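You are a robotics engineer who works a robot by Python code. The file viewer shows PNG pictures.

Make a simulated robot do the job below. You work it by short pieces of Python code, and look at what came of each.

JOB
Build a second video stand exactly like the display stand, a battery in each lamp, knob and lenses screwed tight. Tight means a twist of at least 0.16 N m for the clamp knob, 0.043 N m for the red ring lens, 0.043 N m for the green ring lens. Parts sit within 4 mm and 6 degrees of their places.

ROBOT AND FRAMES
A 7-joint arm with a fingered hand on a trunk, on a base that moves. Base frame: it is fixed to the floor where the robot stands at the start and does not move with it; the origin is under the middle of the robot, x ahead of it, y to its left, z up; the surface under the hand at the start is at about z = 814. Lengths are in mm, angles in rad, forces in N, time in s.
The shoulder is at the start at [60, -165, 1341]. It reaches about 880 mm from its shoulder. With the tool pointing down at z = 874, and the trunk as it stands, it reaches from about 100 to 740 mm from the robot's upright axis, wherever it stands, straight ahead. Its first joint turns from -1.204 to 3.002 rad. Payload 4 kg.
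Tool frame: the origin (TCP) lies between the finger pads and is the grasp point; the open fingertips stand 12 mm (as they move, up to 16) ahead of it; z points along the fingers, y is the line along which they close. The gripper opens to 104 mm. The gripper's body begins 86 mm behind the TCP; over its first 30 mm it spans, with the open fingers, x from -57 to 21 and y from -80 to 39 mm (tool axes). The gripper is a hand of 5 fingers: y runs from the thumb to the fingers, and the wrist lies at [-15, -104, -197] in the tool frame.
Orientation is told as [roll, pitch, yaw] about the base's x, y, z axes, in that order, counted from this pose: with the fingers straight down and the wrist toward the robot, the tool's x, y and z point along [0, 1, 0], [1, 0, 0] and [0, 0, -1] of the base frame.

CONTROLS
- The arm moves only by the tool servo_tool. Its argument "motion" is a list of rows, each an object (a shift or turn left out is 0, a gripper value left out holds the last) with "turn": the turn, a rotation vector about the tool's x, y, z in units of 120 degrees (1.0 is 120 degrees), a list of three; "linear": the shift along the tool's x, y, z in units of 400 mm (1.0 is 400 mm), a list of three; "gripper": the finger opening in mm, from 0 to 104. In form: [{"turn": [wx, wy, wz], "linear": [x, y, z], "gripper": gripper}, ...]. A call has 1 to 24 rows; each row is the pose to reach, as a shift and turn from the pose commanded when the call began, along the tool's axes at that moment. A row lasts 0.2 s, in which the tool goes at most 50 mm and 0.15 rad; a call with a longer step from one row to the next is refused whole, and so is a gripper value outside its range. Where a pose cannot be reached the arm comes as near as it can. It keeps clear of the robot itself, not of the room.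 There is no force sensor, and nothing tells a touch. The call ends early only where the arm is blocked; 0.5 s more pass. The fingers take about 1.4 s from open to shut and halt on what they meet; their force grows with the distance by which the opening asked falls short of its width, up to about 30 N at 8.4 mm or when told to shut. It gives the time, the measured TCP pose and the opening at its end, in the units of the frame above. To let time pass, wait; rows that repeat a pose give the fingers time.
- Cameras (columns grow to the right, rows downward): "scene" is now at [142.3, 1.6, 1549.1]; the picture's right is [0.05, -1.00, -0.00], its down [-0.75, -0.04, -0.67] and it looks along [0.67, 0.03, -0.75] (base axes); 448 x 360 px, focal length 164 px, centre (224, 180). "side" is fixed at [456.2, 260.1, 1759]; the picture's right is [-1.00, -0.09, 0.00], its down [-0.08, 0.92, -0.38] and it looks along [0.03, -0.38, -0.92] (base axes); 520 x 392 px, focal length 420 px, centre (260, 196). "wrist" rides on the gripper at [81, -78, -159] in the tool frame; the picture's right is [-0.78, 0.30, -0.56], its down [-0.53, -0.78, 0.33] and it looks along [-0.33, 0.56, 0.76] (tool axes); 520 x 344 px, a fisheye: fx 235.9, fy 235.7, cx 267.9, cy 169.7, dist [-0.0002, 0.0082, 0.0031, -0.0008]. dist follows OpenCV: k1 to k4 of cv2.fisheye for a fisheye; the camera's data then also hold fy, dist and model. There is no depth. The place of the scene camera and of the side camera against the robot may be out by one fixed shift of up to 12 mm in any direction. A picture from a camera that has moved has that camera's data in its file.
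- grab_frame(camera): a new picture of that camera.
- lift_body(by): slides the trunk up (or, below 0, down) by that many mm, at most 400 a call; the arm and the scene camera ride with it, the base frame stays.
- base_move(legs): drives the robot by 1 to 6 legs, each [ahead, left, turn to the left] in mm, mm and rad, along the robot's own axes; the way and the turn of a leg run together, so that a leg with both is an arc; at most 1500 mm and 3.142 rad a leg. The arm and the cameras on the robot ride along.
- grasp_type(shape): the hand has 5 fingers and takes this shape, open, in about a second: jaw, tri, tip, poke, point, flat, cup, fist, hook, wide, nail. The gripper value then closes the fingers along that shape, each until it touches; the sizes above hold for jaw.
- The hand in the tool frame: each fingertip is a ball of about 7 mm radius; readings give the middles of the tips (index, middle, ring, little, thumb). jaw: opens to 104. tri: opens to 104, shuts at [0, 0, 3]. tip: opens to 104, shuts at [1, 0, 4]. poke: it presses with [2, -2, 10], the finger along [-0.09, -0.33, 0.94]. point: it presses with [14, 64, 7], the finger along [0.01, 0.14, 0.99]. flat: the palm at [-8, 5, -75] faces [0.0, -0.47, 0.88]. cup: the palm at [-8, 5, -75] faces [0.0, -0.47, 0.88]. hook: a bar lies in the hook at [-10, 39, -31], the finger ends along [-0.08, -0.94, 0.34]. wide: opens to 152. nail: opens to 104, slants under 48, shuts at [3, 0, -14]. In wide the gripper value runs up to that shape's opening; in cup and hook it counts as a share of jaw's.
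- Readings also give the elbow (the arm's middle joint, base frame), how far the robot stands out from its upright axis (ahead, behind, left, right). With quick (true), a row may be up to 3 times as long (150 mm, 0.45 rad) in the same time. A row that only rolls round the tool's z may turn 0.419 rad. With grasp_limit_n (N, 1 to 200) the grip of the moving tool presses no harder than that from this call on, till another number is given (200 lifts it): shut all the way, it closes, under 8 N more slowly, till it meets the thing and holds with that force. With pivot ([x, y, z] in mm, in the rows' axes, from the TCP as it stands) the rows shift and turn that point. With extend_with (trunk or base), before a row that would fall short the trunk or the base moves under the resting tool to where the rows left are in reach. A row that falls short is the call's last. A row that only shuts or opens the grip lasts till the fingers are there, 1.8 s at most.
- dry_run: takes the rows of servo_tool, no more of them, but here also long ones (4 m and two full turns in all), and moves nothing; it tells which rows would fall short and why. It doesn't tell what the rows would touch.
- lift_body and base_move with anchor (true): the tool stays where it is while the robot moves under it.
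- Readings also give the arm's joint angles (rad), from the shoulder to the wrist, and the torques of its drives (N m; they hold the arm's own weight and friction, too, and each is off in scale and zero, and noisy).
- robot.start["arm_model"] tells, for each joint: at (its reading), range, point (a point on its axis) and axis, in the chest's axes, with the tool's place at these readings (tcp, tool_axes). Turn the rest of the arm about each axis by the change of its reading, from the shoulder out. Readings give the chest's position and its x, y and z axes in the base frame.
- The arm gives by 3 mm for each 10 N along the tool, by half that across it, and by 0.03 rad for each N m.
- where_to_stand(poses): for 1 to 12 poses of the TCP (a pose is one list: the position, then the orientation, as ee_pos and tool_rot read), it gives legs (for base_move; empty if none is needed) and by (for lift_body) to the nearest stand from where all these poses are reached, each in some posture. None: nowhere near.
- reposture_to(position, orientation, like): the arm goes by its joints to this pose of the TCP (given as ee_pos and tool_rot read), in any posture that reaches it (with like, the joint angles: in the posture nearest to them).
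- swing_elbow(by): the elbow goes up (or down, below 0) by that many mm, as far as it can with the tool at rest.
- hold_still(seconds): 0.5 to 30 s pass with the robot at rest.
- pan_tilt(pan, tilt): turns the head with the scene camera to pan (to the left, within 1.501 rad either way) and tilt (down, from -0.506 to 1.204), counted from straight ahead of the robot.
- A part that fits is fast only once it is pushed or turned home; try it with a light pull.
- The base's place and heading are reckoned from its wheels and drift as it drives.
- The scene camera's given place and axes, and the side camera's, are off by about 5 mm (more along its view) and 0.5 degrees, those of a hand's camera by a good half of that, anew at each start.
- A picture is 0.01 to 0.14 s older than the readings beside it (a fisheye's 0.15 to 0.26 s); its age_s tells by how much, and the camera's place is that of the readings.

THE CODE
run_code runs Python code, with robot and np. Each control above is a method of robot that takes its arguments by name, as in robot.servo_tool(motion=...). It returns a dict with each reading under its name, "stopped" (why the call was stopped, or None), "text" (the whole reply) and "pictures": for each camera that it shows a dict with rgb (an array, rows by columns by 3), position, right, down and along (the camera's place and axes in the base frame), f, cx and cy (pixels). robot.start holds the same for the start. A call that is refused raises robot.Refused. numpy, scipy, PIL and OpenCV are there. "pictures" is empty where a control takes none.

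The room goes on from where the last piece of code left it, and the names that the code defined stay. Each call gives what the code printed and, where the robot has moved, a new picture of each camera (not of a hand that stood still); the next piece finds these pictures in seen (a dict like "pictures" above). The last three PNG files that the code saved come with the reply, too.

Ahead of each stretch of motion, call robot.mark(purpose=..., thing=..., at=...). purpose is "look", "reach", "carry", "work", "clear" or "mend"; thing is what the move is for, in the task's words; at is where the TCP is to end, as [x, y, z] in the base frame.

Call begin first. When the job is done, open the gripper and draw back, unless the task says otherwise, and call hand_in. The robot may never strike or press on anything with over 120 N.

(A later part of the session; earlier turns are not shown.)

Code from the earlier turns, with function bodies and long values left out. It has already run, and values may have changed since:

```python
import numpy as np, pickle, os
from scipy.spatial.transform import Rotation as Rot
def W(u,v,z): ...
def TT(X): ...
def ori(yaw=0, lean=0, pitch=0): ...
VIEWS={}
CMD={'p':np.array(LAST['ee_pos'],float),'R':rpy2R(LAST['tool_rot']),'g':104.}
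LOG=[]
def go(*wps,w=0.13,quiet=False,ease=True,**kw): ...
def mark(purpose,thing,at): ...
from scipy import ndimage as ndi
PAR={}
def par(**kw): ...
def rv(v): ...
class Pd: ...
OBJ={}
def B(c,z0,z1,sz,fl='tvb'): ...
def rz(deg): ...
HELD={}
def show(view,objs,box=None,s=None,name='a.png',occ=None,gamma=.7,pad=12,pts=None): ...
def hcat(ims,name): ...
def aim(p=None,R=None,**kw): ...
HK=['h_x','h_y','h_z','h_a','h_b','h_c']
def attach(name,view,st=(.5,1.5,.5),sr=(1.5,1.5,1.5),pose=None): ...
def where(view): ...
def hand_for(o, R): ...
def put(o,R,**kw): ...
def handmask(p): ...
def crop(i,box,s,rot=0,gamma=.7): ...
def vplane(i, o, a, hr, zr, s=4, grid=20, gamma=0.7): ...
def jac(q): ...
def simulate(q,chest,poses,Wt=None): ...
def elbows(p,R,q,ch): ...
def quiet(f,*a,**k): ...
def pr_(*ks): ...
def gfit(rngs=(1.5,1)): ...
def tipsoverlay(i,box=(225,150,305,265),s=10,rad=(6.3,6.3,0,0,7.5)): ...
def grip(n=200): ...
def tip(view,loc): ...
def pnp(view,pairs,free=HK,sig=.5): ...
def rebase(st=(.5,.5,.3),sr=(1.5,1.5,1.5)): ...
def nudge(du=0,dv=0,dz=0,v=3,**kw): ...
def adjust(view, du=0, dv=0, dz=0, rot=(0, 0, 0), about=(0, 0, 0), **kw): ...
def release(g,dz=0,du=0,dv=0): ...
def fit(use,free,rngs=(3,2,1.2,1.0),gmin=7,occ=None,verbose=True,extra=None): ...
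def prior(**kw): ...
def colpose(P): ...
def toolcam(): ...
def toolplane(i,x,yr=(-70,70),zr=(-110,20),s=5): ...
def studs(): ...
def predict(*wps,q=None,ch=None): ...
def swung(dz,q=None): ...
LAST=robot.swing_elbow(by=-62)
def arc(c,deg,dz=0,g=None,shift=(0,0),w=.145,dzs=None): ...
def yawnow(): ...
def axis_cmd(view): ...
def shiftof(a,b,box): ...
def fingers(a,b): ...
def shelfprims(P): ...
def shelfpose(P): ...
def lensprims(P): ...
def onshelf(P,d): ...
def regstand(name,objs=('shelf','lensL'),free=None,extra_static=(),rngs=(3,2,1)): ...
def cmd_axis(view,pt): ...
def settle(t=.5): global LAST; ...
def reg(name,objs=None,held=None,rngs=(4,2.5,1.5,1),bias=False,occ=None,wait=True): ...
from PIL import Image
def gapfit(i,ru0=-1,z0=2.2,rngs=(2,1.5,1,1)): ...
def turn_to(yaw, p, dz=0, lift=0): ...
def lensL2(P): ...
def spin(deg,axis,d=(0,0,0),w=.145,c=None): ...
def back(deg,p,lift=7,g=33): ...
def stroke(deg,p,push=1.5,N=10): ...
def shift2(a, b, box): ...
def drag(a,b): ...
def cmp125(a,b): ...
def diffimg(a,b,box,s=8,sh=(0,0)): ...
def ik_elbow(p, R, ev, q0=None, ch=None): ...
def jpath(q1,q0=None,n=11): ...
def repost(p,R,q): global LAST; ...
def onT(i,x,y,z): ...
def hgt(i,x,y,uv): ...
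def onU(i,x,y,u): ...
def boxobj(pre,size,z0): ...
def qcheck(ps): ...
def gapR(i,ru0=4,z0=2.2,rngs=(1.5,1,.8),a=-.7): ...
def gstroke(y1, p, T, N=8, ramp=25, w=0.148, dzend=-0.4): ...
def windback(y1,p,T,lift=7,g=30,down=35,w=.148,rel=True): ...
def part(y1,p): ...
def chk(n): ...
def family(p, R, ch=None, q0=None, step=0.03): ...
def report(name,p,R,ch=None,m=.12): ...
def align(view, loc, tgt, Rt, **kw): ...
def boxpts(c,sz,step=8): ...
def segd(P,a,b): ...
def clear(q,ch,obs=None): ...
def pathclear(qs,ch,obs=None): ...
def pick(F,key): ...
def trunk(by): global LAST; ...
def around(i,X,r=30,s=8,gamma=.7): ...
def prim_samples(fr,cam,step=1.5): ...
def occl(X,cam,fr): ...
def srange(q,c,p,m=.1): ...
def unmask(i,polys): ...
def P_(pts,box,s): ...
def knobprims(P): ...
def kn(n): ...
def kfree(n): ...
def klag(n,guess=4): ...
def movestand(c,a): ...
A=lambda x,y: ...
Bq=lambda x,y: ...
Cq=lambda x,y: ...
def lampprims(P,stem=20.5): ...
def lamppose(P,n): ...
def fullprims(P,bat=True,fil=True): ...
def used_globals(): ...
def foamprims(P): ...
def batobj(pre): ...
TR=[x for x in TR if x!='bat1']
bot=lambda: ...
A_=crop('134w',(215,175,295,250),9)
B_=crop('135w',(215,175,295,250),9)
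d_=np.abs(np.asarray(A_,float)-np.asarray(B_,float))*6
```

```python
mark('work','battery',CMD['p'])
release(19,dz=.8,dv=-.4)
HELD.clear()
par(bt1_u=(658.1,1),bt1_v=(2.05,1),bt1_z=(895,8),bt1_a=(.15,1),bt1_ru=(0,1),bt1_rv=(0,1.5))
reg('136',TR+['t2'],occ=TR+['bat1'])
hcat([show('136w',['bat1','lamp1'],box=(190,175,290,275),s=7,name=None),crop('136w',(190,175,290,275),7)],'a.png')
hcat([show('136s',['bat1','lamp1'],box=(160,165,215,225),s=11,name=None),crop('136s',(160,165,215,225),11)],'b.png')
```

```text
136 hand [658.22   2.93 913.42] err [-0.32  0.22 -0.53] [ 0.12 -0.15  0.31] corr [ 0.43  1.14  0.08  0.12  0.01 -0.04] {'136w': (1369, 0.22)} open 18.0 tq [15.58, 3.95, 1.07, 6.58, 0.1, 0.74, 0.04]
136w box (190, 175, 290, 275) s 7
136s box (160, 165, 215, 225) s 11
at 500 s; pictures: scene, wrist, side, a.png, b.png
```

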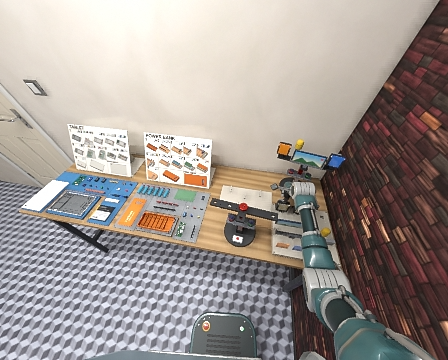

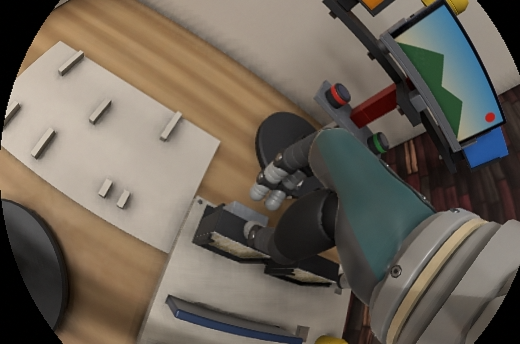

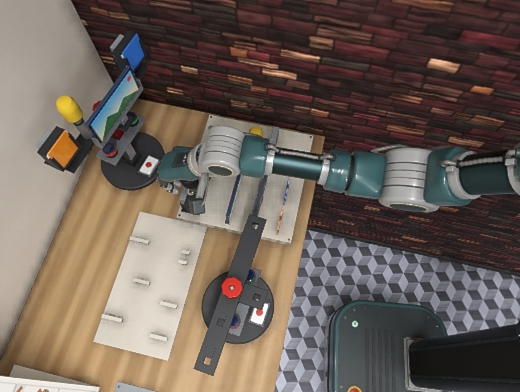

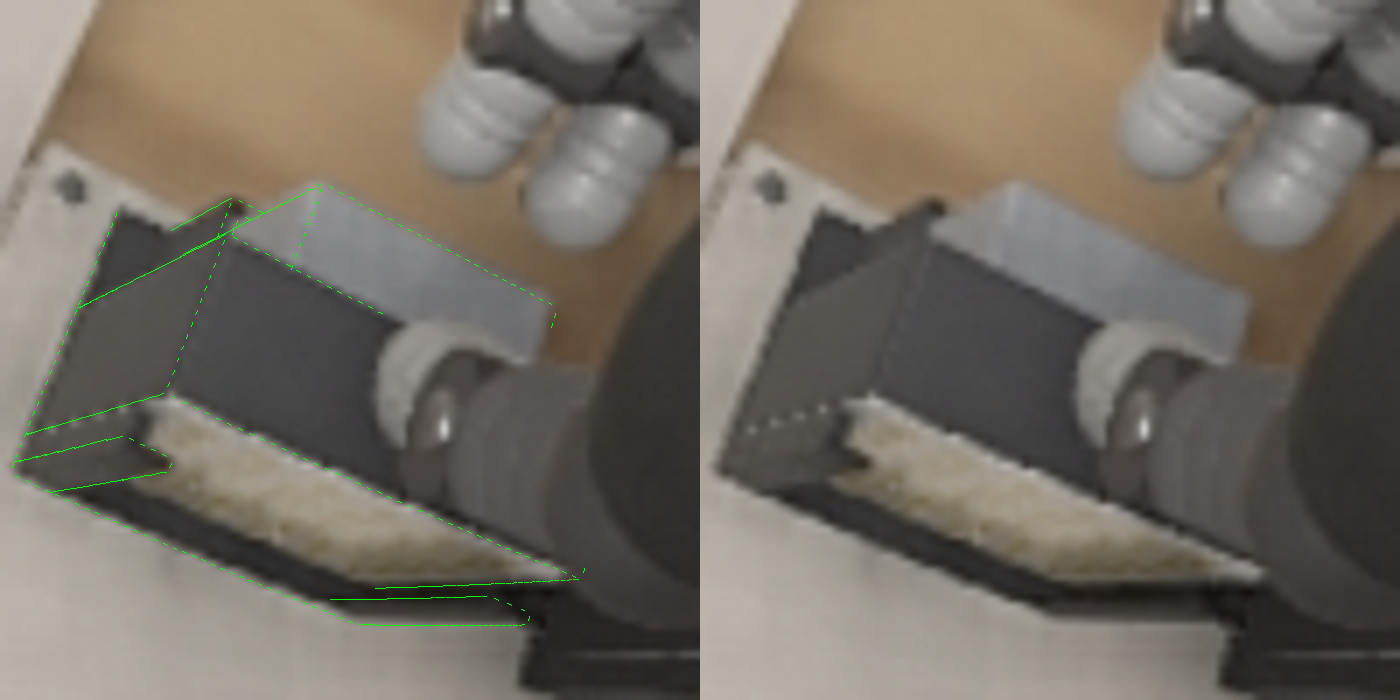

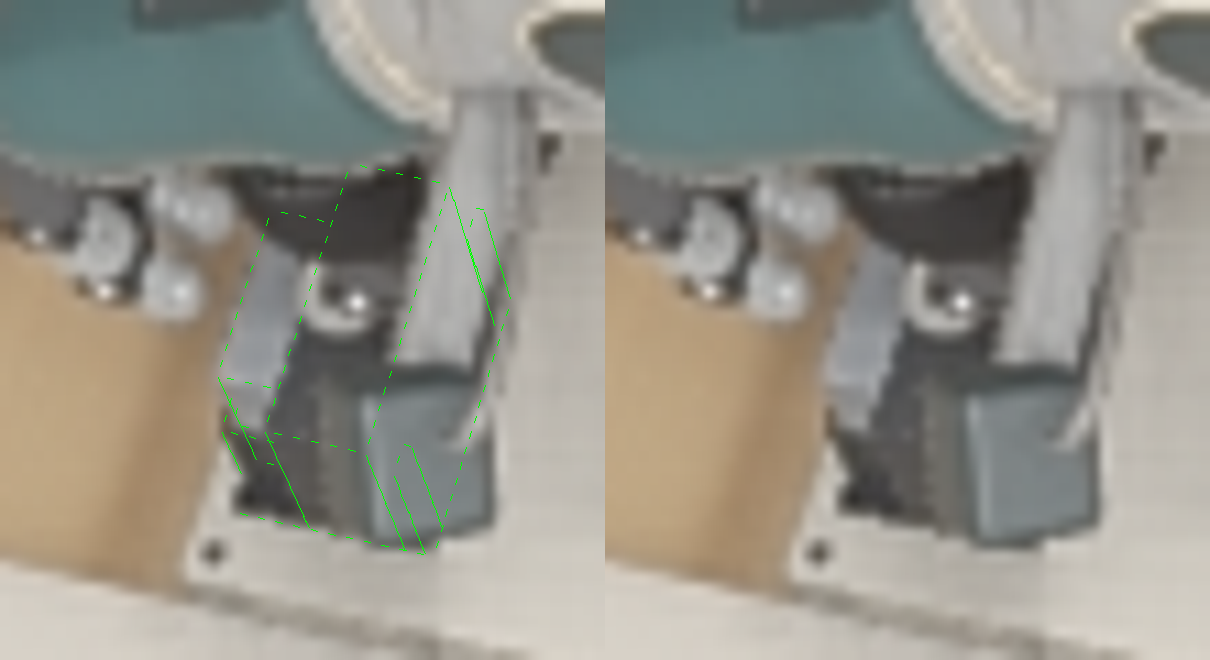

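```python
BT=['bt1_u','bt1_v','bt1_z','bt1_a','bt1_ru','bt1_rv']
fit({'136w':['bat1'],'136s':['bat1']},BT,rngs=(2,1.2,1),occ=['lamp1'])
print(LAST['fingertips'])
th=np.array(LAST['fingertips'][4]); 
p0=CMD['p'].copy()
du_=PAR['bt1_u']+1.5-(658.2+th[1]); print(du_)
dz_=PAR['bt1_z']+12.3-913.42; print(dz_)
go(dict(p=p0+W(du_*.4,0,2.5),v=8,b=2),dict(p=p0+W(du_,0,2),v=8,b=2),dict(p=p0+W(du_,0,dz_-2.5),v=4))
reg('137',TR+['t2'],occ=TR+['bat1']); print(LAST['fingertips'])
fit({'137w':['bat1'],'137s':['bat1']},BT,rngs=(2,1.2,1),occ=['lamp1'])
hcat([show('137w',['bat1','lamp1'],box=(190,175,290,275),s=7,name=None),crop('137s',(160,165,215,225),11)],'a.png')
```

```text
bt1_u=658.54(0.54) bt1_v=2.82(0.50) bt1_z=894.28(1.25) bt1_a=0.26(0.69) bt1_ru=-0.20(0.70) bt1_rv=0.41(1.02)
{'136w': (59, 0.15), '136s': (36, 0.24)}
[[7.9, 14.5, 3.3], [-9.6, 14.8, 4.4], [-24.6, -3.4, -64.2], [-36.8, -5.7, -69.9], [0.5, -17.0, 3.5]]
18.840887912387416
-6.839472187906722
t 502.1 T [678.62   2.08 906.19] err [ 1.25 -0.63  1.57] [ 0.1  -0.23  0.24] ee-err [1.91 1.01 1.78] open 19.7 tq [14.45, 3.23, 0.27, 4.74, 0.09, 0.35, 0.04] 
137 hand [679.53   2.82 907.46] err [2.15 0.1  2.84] [ 0.09 -0.2   0.28] corr [-0.05  0.65 -0.    0.03 -0.01 -0.11] {'137w': (1366, 0.24)} open 18.0 tq [13.68, 3.53, 0.27, 4.19, 0.07, 0.13, -0.03]
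[[8.3, 16.1, 5.0], [-9.2, 15.9, 4.3], [-24.6, -6.6, -56.1], [-35.7, -8.8, -62.5], [0.0, -15.7, 3.3]]
bt1_u=658.33(0.68) bt1_v=2.38(0.76) bt1_z=894.52(2.24) bt1_a=0.05(0.96) bt1_ru=0.33(0.87) bt1_rv=-0.72(0.94)
{'137w': (25, 0.21), '137s': (28, 0.37)}
137w box (190, 175, 290, 275) s 7
at 503 s; pictures: scene, wrist, side, a.png
```

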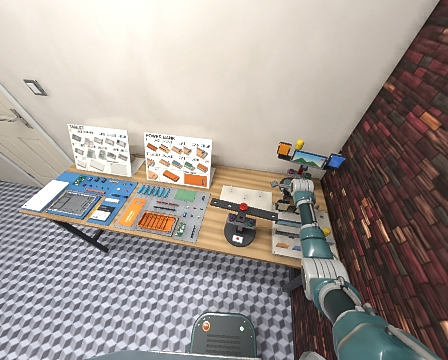

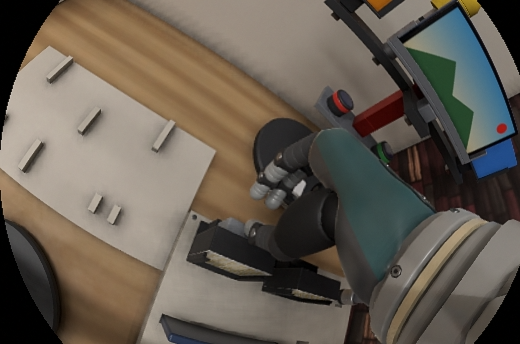

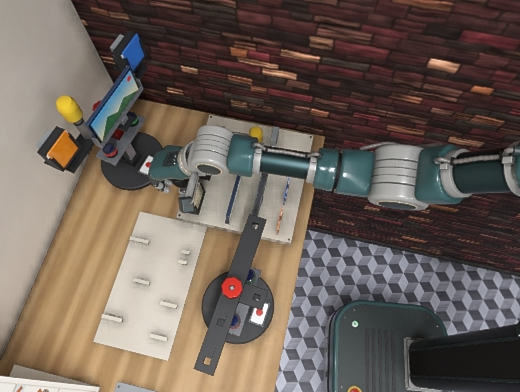

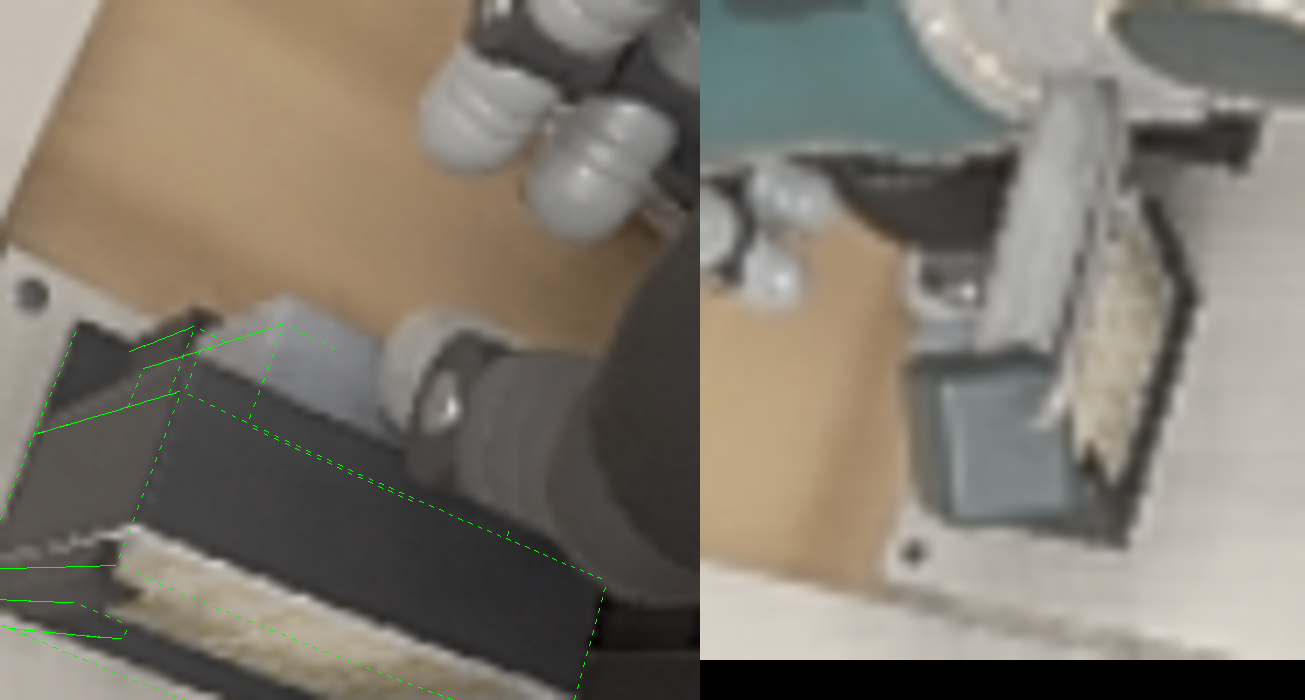

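```python
mark('reach','orange filter',W(440.9,1.3,863))
wps=[dict(p=CMD['p']+W(-1,0,14),v=12,b=6),dict(p=W(640,2,936),b=25),dict(p=W(490,2,934),R=ori(.2,0),b=30),dict(p=W(441,1.3,884),g=18)]
qs=predict(*wps); pathclear(qs,np.array(LAST['chest position']),['bar','stand'])
go(*wps)
TR3=[x for x in TR if x not in('lamp1','filO')]
reg('138',TR3,occ=TR,bias=True)
LP1=['lp1_'+k for k in('u','v','z','a','ru','rv')]
par(**{k:(PAR[k],s) for k,s in zip(LP1,(3,1,.5,1,1,3))})
FO=['fo_'+k for k in('u','v','z','a','ru','rv')]
fit({'138w':['lamp1','filO'],'138s':['lamp1']},LP1+FO,rngs=(3,2,1.2,1),occ=TR)
hcat([show('138w',['lamp1'],name=None,s=8),show('138w',['filO'],name=None,s=7),show('138s',['lamp1','bat1'],name=None,s=8)],'a.png')
```

```text
end q [-0.24  0.27  0.06  1.85  0.17 -0.98  0.19] elbow [  19.1   -59.1  1085.55] min elbow v -62.0 min wrist v -14.0 limit margins [0.92 0.65 2.51 0.66 2.66 0.87 2.82]
clearance upper,fore,wrist,hand,cam [194.  73.  69.  29.  45.] at [0 0 3 5 4] of 9
t 505.0 T [440.42  -0.62 883.68] err [-0.58 -1.92 -0.32] [ 0.01 -0.23 -0.07] ee-err [-0.66 -1.04  0.2 ] open 18.4 tq [5.55, 4.4, 1.46, 6.76, 0.09, 0.68, 0.04] 
138 hand [439.52   0.68 883.96] err [-1.48 -0.62 -0.04] [ 0.06 -0.06 -0.01] corr [-0.56  0.24 -0.68 -0.04 -0.11 -0.06] {'138w': (640, 0.14)} open 18.4 tq [5.48, 4.71, 1.33, 6.65, 0.03, 0.78, 0.07]
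lp1_u=643.36(0.43) lp1_v=2.98(0.20) lp1_z=901.23(0.32) lp1_a=0.92(0.28) lp1_ru=-0.93(0.26) lp1_rv=-0.15(0.54) fo_u=439.59(0.61) fo_v=2.16(0.39) fo_z=867.20(1.41) fo_a=0.11(0.50) fo_ru=0.03(0.46) fo_rv=0.58(0.79)
{'138w': (358, 0.21), '138s': (169, 0.27)}
138w box (259, 44, 343, 126) s 8
138w box (195, 187, 280, 240) s 7
138s box (166, 168, 216, 227) s 8
at 505 s; pictures: scene, wrist, side, a.png
```

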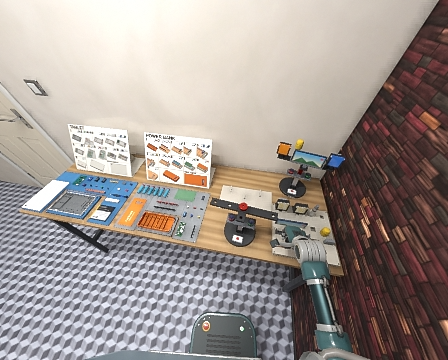

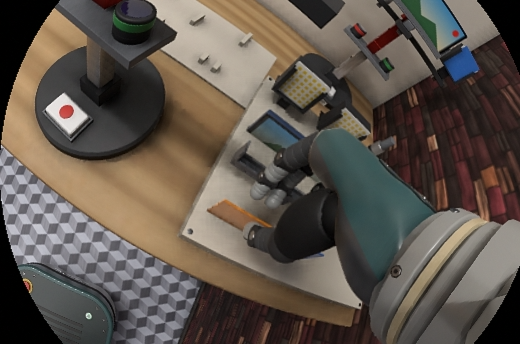

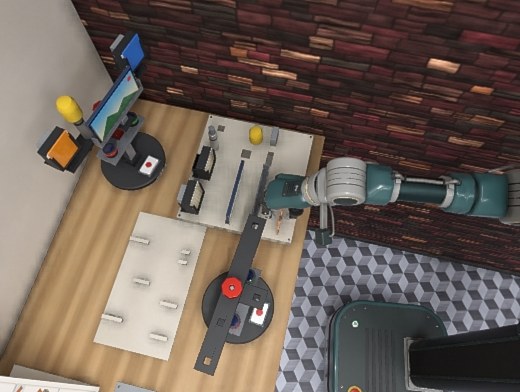

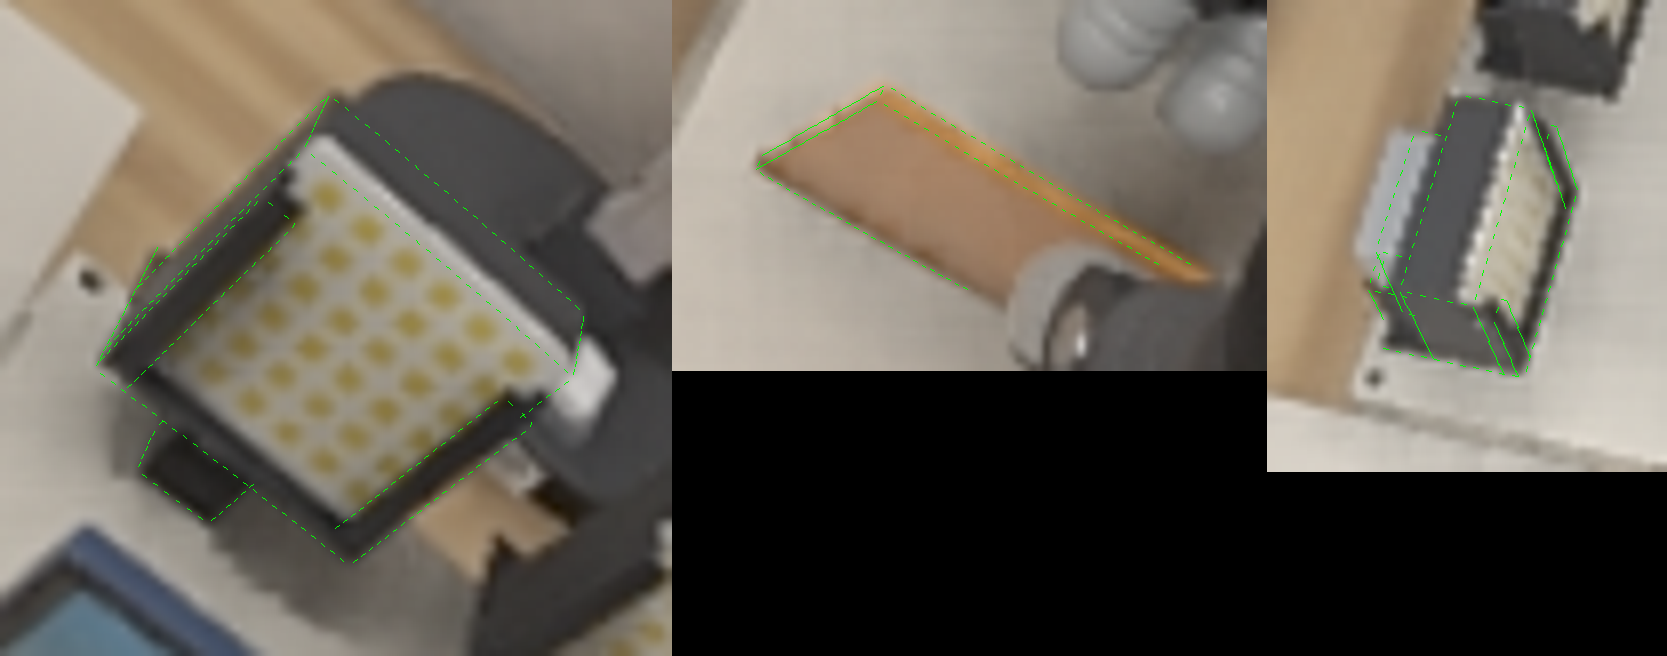

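```python
par(lp1_u=(646,3),lp1_v=(2.05,1),lp1_z=(901.4,.6),lp1_a=(.15,1),lp1_ru=(0,1),lp1_rv=(4.4,3))
OBJ['lamp1']=lambda P:(*lamppose(P,'1'),fullprims(P,True,False))
par(lb_z=(-6.5,2),lb_o=(18.4,.7))
par(fo_u=(440.92,1),fo_v=(1.29,1),fo_z=(864,1),fo_a=(.16,1),fo_ru=(0,.5),fo_rv=(2.5,1))
fit({'138w':['lamp1'],'138s':['lamp1']},LP1+['lb_z','lb_o'],rngs=(2,1.2,1),occ=TR)
fit({'138w':['filO'],'128w':['filO'],'129w':['filO'],'131w':['filO'],'138s':['filO'],'128s':['filO']},FO,rngs=(1.2,1))
hcat([show('138w',['lamp1'],name=None,s=8),show('138w',['filO'],name=None,s=7),show('138s',['lamp1'],name=None,s=8)],'a.png')
```

```text
lp1_u=647.75(0.26) lp1_v=2.18(0.17) lp1_z=901.42(0.21) lp1_a=0.63(0.27) lp1_ru=-0.11(0.22) lp1_rv=4.85(0.33) lb_z=-7.64(1.03) lb_o=18.42(0.38)
{'138w': (249, 0.15), '138s': (190, 0.15)}
fo_u=441.30(0.09) fo_v=0.89(0.19) fo_z=863.56(0.38) fo_a=0.21(0.18) fo_ru=-0.11(0.39) fo_rv=3.29(0.20)
{'138w': (119, 0.17), '128w': (193, 0.22), '129w': (211, 0.29), '131w': (175, 0.26), '138s': (71, 0.48), '128s': (75, 0.5)}
138w box (259, 43, 344, 125) s 8
138w box (196, 187, 281, 240) s 7
138s box (165, 167, 216, 226) s 8
at 505 s; pictures: a.png
```

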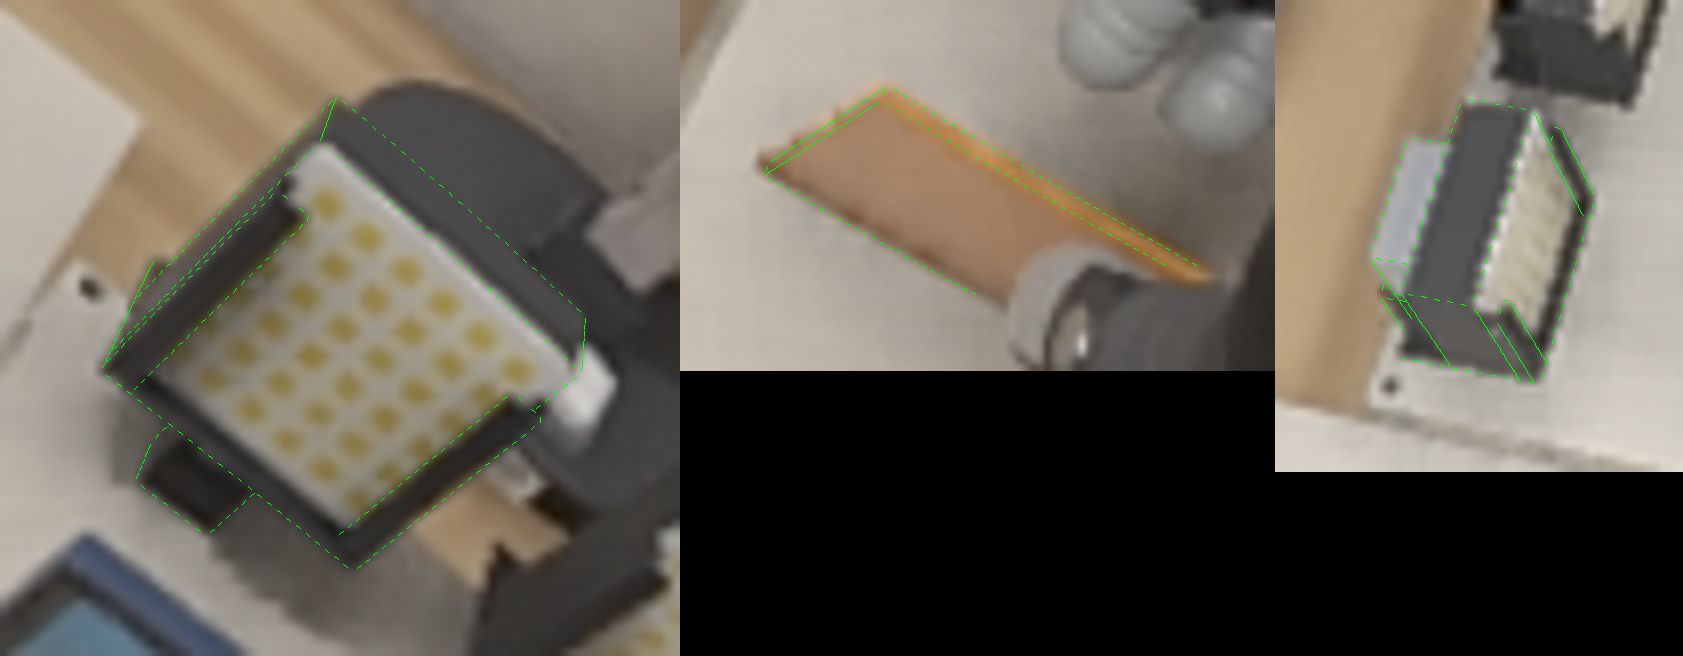

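```python
go(aim(W(441.0,1.1,861.3),ori(.2,0,2.5),v=12))
reg('139',TR3+['lamp1'],occ=TR)
print(LAST['fingertips'])
show('139w',['filO'],box=(205,165,305,255),s=9,name='a.png');
```

```text
t 506.2 T [441.59   1.37 861.26] err [-0.89 -0.35 -0.08] [ 0.23  0.16 -0.04] ee-err [-1.09  0.41 -0.44] open 18.4 tq [5.16, 3.93, 1.15, 6.57, -0.03, 0.79, 0.04] 
139 hand [440.71   1.21 860.96] err [-1.77 -0.51 -0.38] [ 0.16  0.14 -0.07] corr [ 0.36  0.02  0.23 -0.03 -0.05 -0.04] {'139w': (994, 0.15)} open 18.4 tq [5.25, 3.86, 1.42, 6.77, 0.03, 0.73, 0.05]
[[8.3, 16.1, 5.0], [-9.2, 15.9, 4.3], [-24.6, -6.6, -56.1], [-35.7, -8.8, -62.5], [0.1, -18.3, 3.0]]
139w box (205, 165, 305, 255) s 9
at 507 s; pictures: scene, wrist, side, a.png
```

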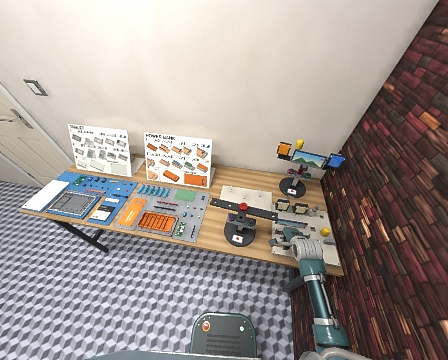

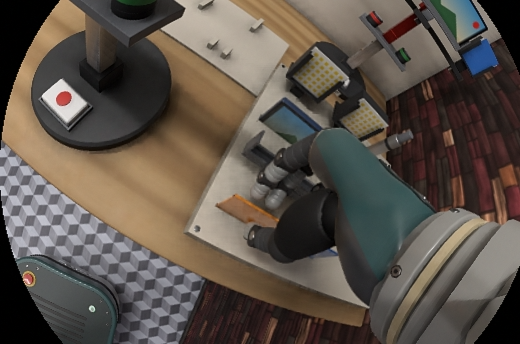

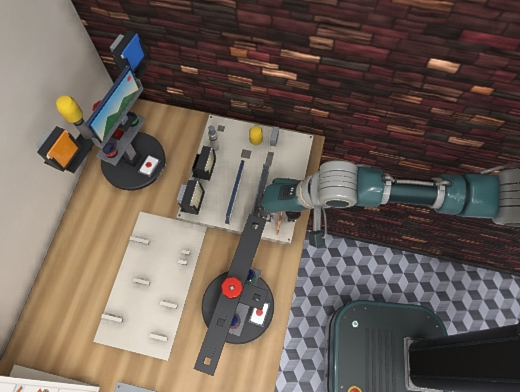

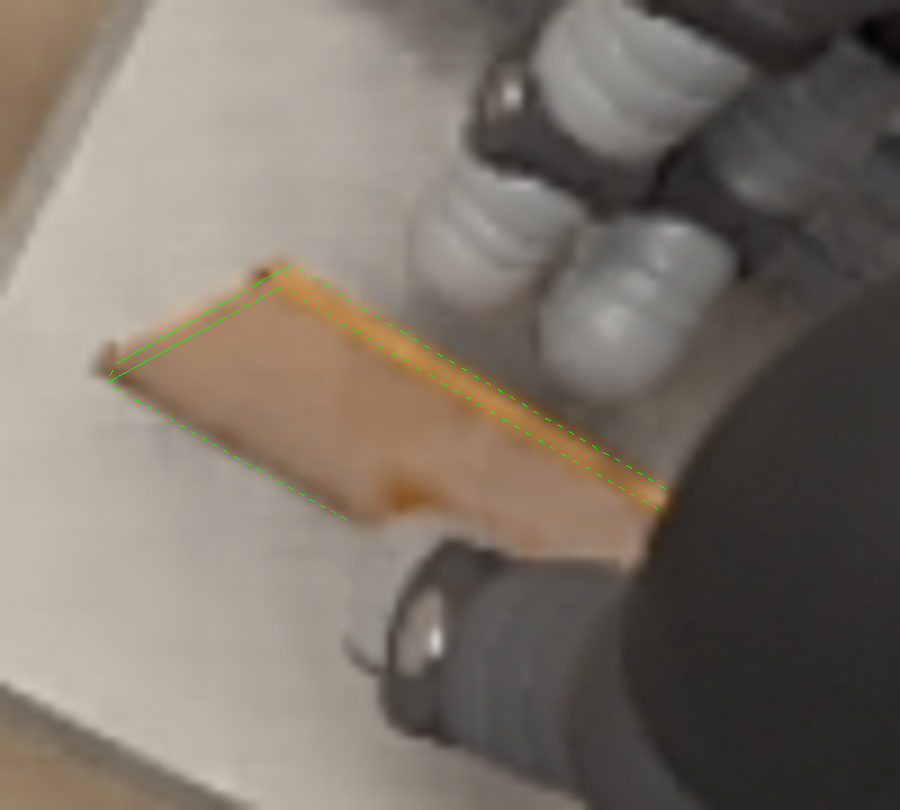

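```python
grip(12)
par(f_H=(59.5,2))
def filobj(pre): return lambda P:((getattr(P,pre+'_u'),getattr(P,pre+'_v'),getattr(P,pre+'_z')),rz(getattr(P,pre+'_a'))@rv(np.radians([getattr(P,pre+'_ru'),getattr(P,pre+'_rv'),0])),[B((0,0),-P.f_H,0,(P.f_T,P.f_W),'tvb')])
reg('140',TR3+['lamp1'],occ=TR)
attach('filO','140w',st=(1,1.5,.7),sr=(3,1.5,2)); OBJ['filO']=filobj('fo')
mark('carry','orange filter',W(635,2,915))
go(dict(p=CMD['p']+W(.8,0,24),v=10),dict(p=CMD['p']+W(20,0,80),v=30))
TR=[x for x in TR if x!='filO']
reg('141',TR,held='filO',occ=TR+['filO'])
fit({'141w':['filO']},HK,rngs=(3,2,1.2,1)); where('141w')
hcat([show('141w',['filO'],box=(190,170,300,260),s=7,name=None),crop('141w',(190,170,300,260),7)],'a.png')
hcat([show('141s',['filO'],s=12,name=None)],'b.png')
```

```text
t 508.0 T [440.25   0.7  860.89] err [-2.23 -1.02 -0.45] [ 0.14  0.07 -0.12] ee-err [-1.7  -0.99  0.46] open 0.0 tq [5.58, 3.95, 1.32, 6.58, -0.02, 0.84, 0.05] 
[[8.6, 5.7, 4.4], [-9.1, 5.7, 3.9], [-24.6, -6.0, -58.8], [-36.0, -8.2, -64.1], [-0.2, -7.7, 3.5]]
140 hand [440.64   1.12 861.  ] err [-1.84 -0.6  -0.34] [ 0.22  0.14 -0.08] corr [-0.08 -0.16  0.28 -0.02 -0.09 -0.03] {'140w': (1006, 0.15)} open 0.0 tq [5.79, 4.42, 1.43, 6.53, 0.09, 0.7, 0.02]
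in hand [-0.22  0.53 -2.59]
t 510.1 T [461.71   0.82 941.58] err [-0.77 -0.9   0.24] [ 0.14  0.08 -0.12] ee-err [-0.96 -1.38  0.56] open 0.0 tq [7.21, 5.04, 1.64, 6.2, 0.12, 0.71, 0.03] 
141 hand [461.28   1.13 941.23] err [-1.2  -0.59 -0.11] [ 0.2   0.11 -0.03] corr [-0.37  0.11 -0.12  0.01 -0.07 -0.03] {'141w': (927, 0.18)} open 0.0 tq [6.9, 4.48, 1.64, 6.3, 0.01, 0.79, 0.06]
h_x=0.33(0.34) h_y=0.11(0.53) h_z=0.04(0.67) h_a=-2.35(0.56) h_b=0.51(0.65) h_c=-0.67(1.17)
{'141w': (90, 0.21)}
held at [462.03   1.24 943.76] rot [-2.5   3.76 -0.34]
141w box (190, 170, 300, 260) s 7
141s box (256, 179, 288, 235) s 12
at 511 s; pictures: scene, wrist, side, a.png, b.png
```

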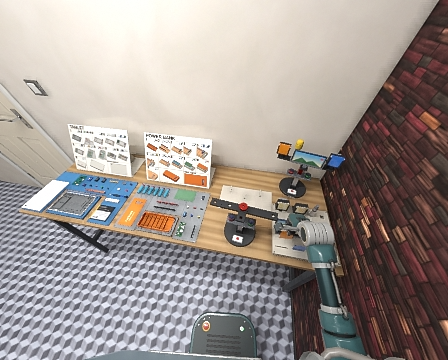

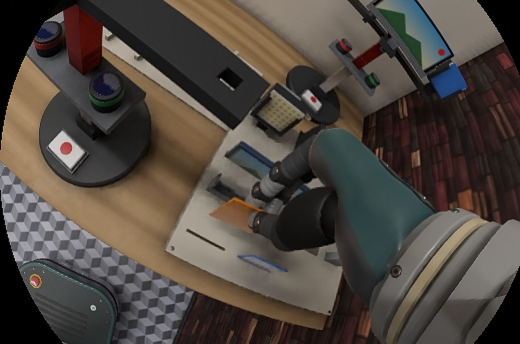

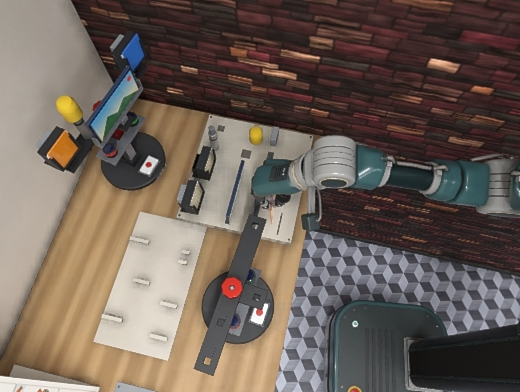

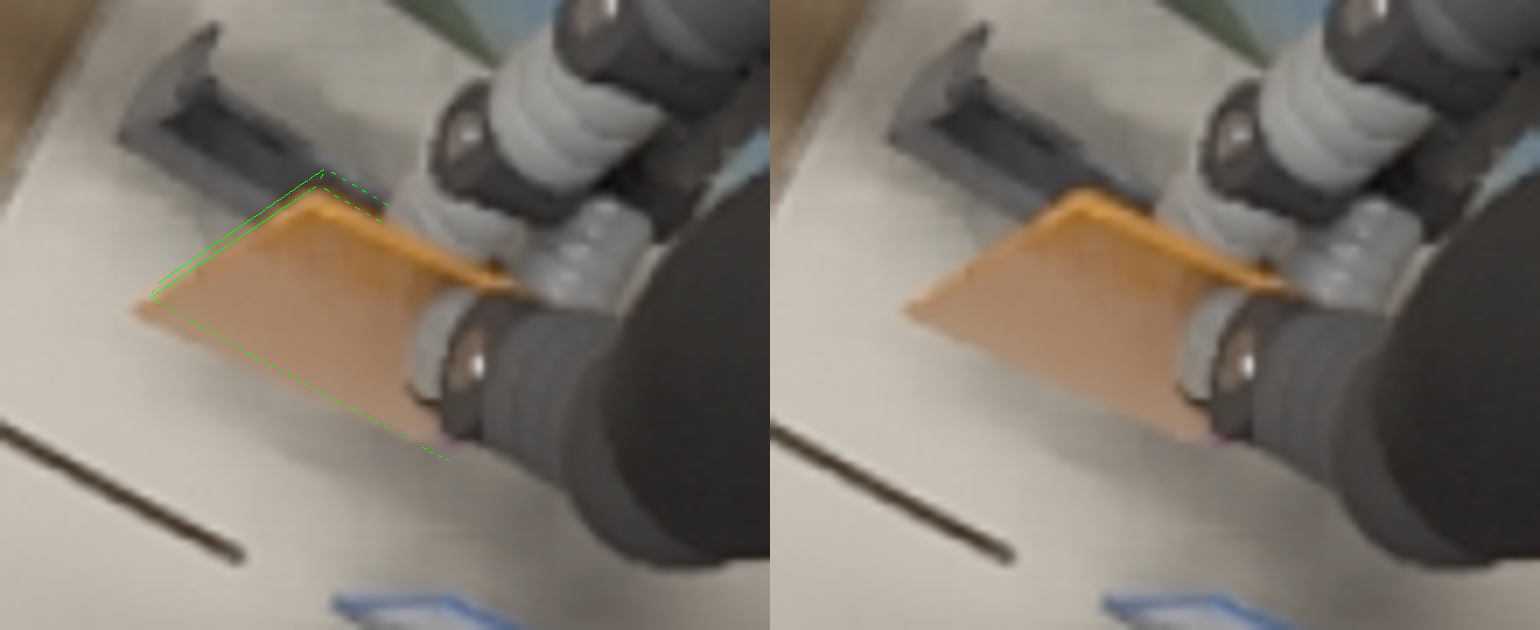

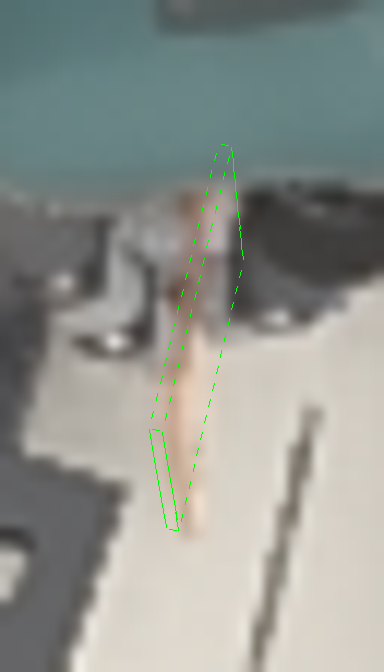

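```python
def chroma(i,k=300):
    p=dict(VIEWS[i]); handmask(VIEWS[i]); p['_mask']=VIEWS[i].get('_mask'); f=p['f32'].astype(float); s=f.sum(-1)+30
    c=np.stack([(f[...,0]-f[...,2])/s*k,(f[...,0]+f[...,2]-2*f[...,1])/s*k*.5,0*s],-1)
    p['_g']=np.stack([ndi.spline_filter(c[...,j],3) for j in range(3)]); p['f32']=np.clip(128+c[...,[0,0,0]]*1.5,0,255).astype(np.float32); VIEWS[i+'k']=p; return i+'k'
par(h_x=(0,1.5),h_y=(0,1.5),h_z=(0,.7),h_a=(0,3),h_b=(0,3),h_c=(0,5))
print([ (k,PAR[k]) for k in HK])
PAR['h_c']=4.; PAR['h_x']=-1.
unmask('141w',[[(232,195),(262,207),(262,213),(232,203)]])
chroma('141w');chroma('141s')
fit({'141wk':['filO'],'141sk':['filO']},HK,rngs=(3,2,1.5,1),gmin=4); where('141w')
fit({'141wk':['filO'],'141w':['filO'],'141sk':['filO']},HK+['f_H'],rngs=(1.2,1),gmin=4); where('141w')
hcat([show('141w',['filO'],box=(200,185,280,245),s=9,name=None),show('141wk',['filO'],box=(200,185,280,245),s=9,name=None)],'a.png')
hcat([show('141s',['filO'],s=12,name=None),show('141sk',['filO'],s=12,name=None)],'b.png')
```

```text
[('h_x', 0.0), ('h_y', 0.0), ('h_z', 0.0), ('h_a', 0.0), ('h_b', 0.0), ('h_c', 0.0)]
h_x=1.05(0.40) h_y=-0.37(0.39) h_z=0.05(0.60) h_a=-0.95(0.69) h_b=1.47(0.40) h_c=3.10(0.93)
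{'141wk': (129, 0.32), '141sk': (65, 0.39)}
held at [461.56   1.96 943.77] rot [-1.    4.73  3.38]
h_x=1.94(0.30) h_y=-0.49(0.31) h_z=0.24(0.60) h_a=-1.68(0.55) h_b=1.12(0.58) h_c=4.24(0.59) f_H=59.97(1.64)
{'141wk': (120, 0.2), '141w': (120, 0.16), '141sk': (70, 0.4)}
held at [461.43   2.84 943.58] rot [-1.7   4.38  4.54]
141w box (200, 185, 280, 245) s 9
141wk box (200, 185, 280, 245) s 9
141s box (257, 179, 287, 236) s 12
141sk box (257, 179, 287, 236) s 12
at 511 s; pictures: a.png, b.png
```

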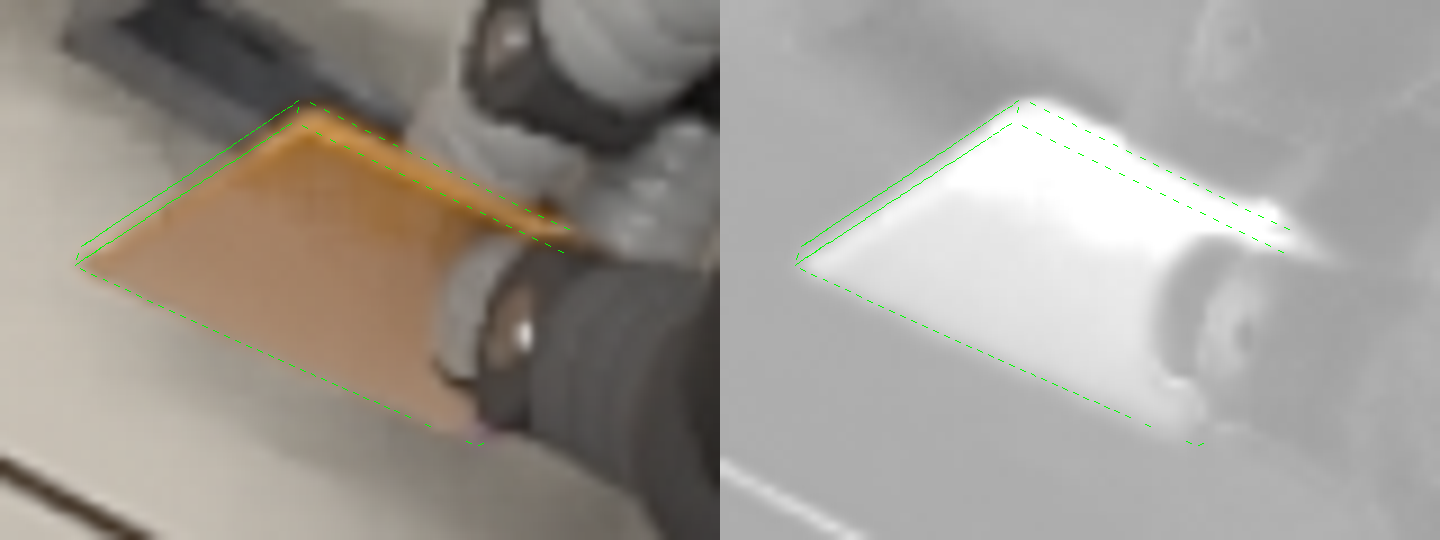

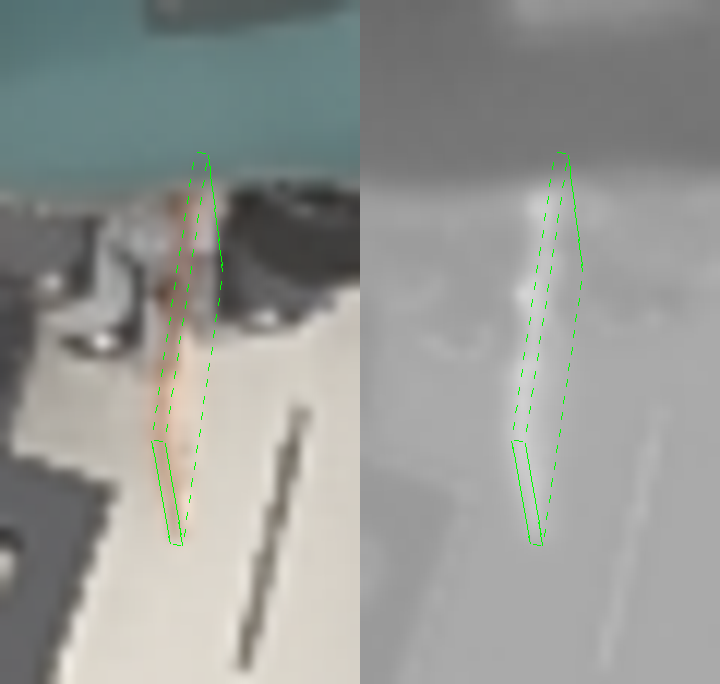

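```python
def filobj(pre): return lambda P:((getattr(P,pre+'_u'),getattr(P,pre+'_v'),getattr(P,pre+'_z')),rz(getattr(P,pre+'_a'))@rv(np.radians([getattr(P,pre+'_ru'),getattr(P,pre+'_rv'),0])),[B((0,0),-P.f_H,0,(P.f_T,P.f_W),'tvbs')])
OBJ['filO']=filobj('fo'); prior(f_H=(60,.7))
fit({'141wk':['filO'],'141w':['filO'],'141sk':['filO']},HK+['f_H'],rngs=(2,1.5,1.2,1),gmin=4); where('141w')
hcat([show('141w',['filO'],box=(200,185,280,245),s=9,name=None),show('141s',['filO'],s=12,name=None)],'a.png')
def lampT(n,loc): o,R_=lamppose(Pd(PAR),n); return o+R_@np.array(loc,float)
R1=lamppose(Pd(PAR),'1')[1]
pb,Rb=hand_for(lampT('1',(-13,0,60+6)),R1); print(TT(pb),np.degrees(Rot.from_matrix(Rb@ori().T).as_rotvec()))
wps=[dict(p=W(540,1,968),b=30),dict(p=pb,R=Rb)]
qs=predict(*wps); pathclear(qs,np.array(LAST['chest position']),['bar','stand','disp'])
```

```text
h_x=0.78(0.34) h_y=-0.25(0.35) h_z=0.50(0.60) h_a=-2.53(0.49) h_b=1.07(0.33) h_c=3.79(0.63) f_H=60.16(0.68)
{'141wk': (90, 0.18), '141w': (95, 0.14), '141sk': (39, 0.25)}
held at [461.65   1.69 943.31] rot [-2.56  4.32  4.11]
141w box (200, 185, 280, 245) s 9
141s box (257, 179, 287, 235) s 12
[639.95   1.75 966.19] [ 2.94  2.82 -3.36]
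end q [ 0.43  0.29 -0.    1.34  0.23 -1.19  0.15] elbow [ 229.07  -33.74 1120.14] min elbow v -63.0 min wrist v -16.0 limit margins [1.09 0.69 2.5  0.62 2.63 0.73 2.82]
clearance upper,fore,wrist,hand,cam [213. 112. 102.  34.  74.] at [5 5 1 0 0] of 6
at 511 s; pictures: a.png
```

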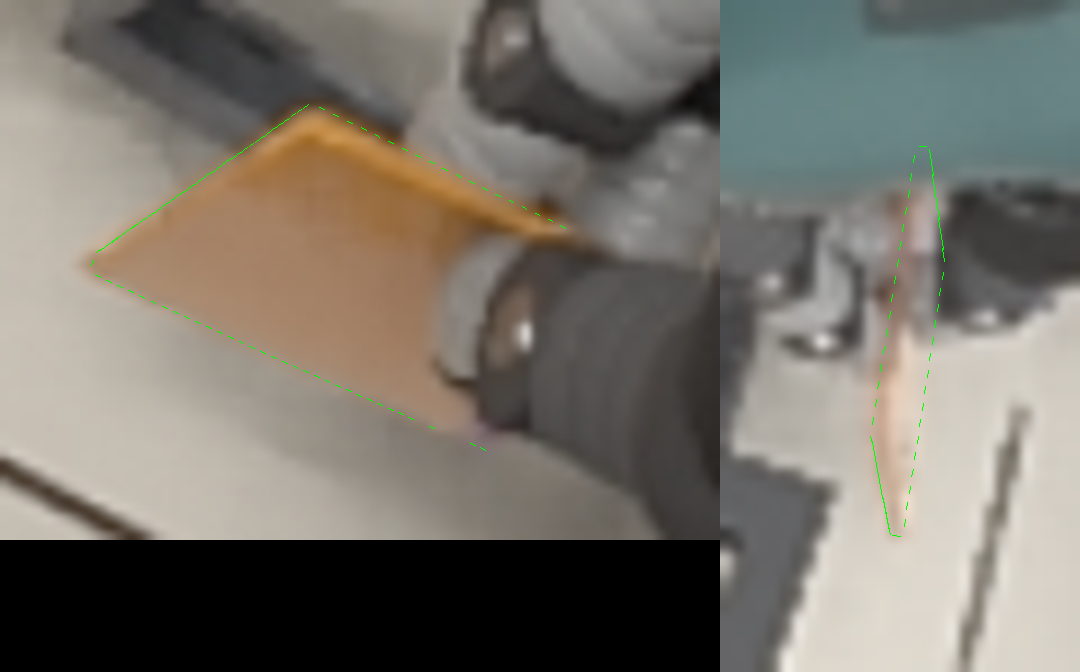

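```python
go(*wps)
TR4=[x for x in TR if x!='lamp1']+['t2']
reg('142',TR4,held='filO',occ=TR+['filO'],bias=True)
unmask('142w',[[(232,195),(262,207),(262,213),(232,203)]]); chroma('142w');chroma('142s')
fit({'138w':['lamp1'],'138s':['lamp1'],'139w':['lamp1'],'141w':['lamp1'],'141s':['lamp1'],'142w':['lamp1']},LP1,rngs=(1.5,1),occ=TR+['filO'])
fit({'141wk':['filO'],'141sk':['filO'],'142wk':['filO'],'142w':['filO'],'142sk':['filO']},HK,rngs=(2,1.5,1.2,1),gmin=4); where('142w')
hcat([show('142w',['filO','lamp1'],box=(170,175,290,275),s=7,name=None),show('142s',['filO','lamp1'],s=9,name=None)],'a.png')
hcat([crop('142w',(170,175,290,275),7),crop('142s',(160,160,220,230),9)],'b.png')
```

```text
t 512.3 T [638.52   0.61 965.79] err [-1.43 -1.14 -0.4 ] [-0.01  0.15  0.09] ee-err [-0.52 -0.35 -0.99] open 0.0 tq [15.32, 5.27, 1.03, 6.1, 0.15, 0.64, 0.02] 
142 hand [639.49   1.77 965.37] err [-0.46  0.03 -0.82] [0.07 0.06 0.24] corr [-0.26 -0.45 -0.24  0.11 -0.07 -0.02] {'142w': (1078, 0.18)} open 0.0 tq [14.82, 5.08, 1.45, 6.68, 0.12, 0.76, 0.06]
lp1_u=647.58(0.13) lp1_v=2.28(0.09) lp1_z=901.58(0.12) lp1_a=0.75(0.13) lp1_ru=-0.19(0.12) lp1_rv=4.88(0.17)
{'138w': (251, 0.16), '138s': (191, 0.18), '139w': (267, 0.12), '141w': (256, 0.21), '141s': (191, 0.18), '142w': (273, 0.23)}
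h_x=1.01(0.29) h_y=-0.11(0.33) h_z=0.67(0.61) h_a=-2.34(0.37) h_b=1.10(0.22) h_c=4.98(0.58)
{'141wk': (88, 0.2), '141sk': (40, 0.36), '142wk': (68, 0.2), '142w': (89, 0.2), '142sk': (31, 0.25)}
held at [640.07   2.45 967.3 ] rot [0.18 4.9  2.05]
142w box (170, 175, 290, 275) s 7
142s box (165, 157, 216, 226) s 9
at 513 s; pictures: scene, wrist, side, a.png, b.png
```

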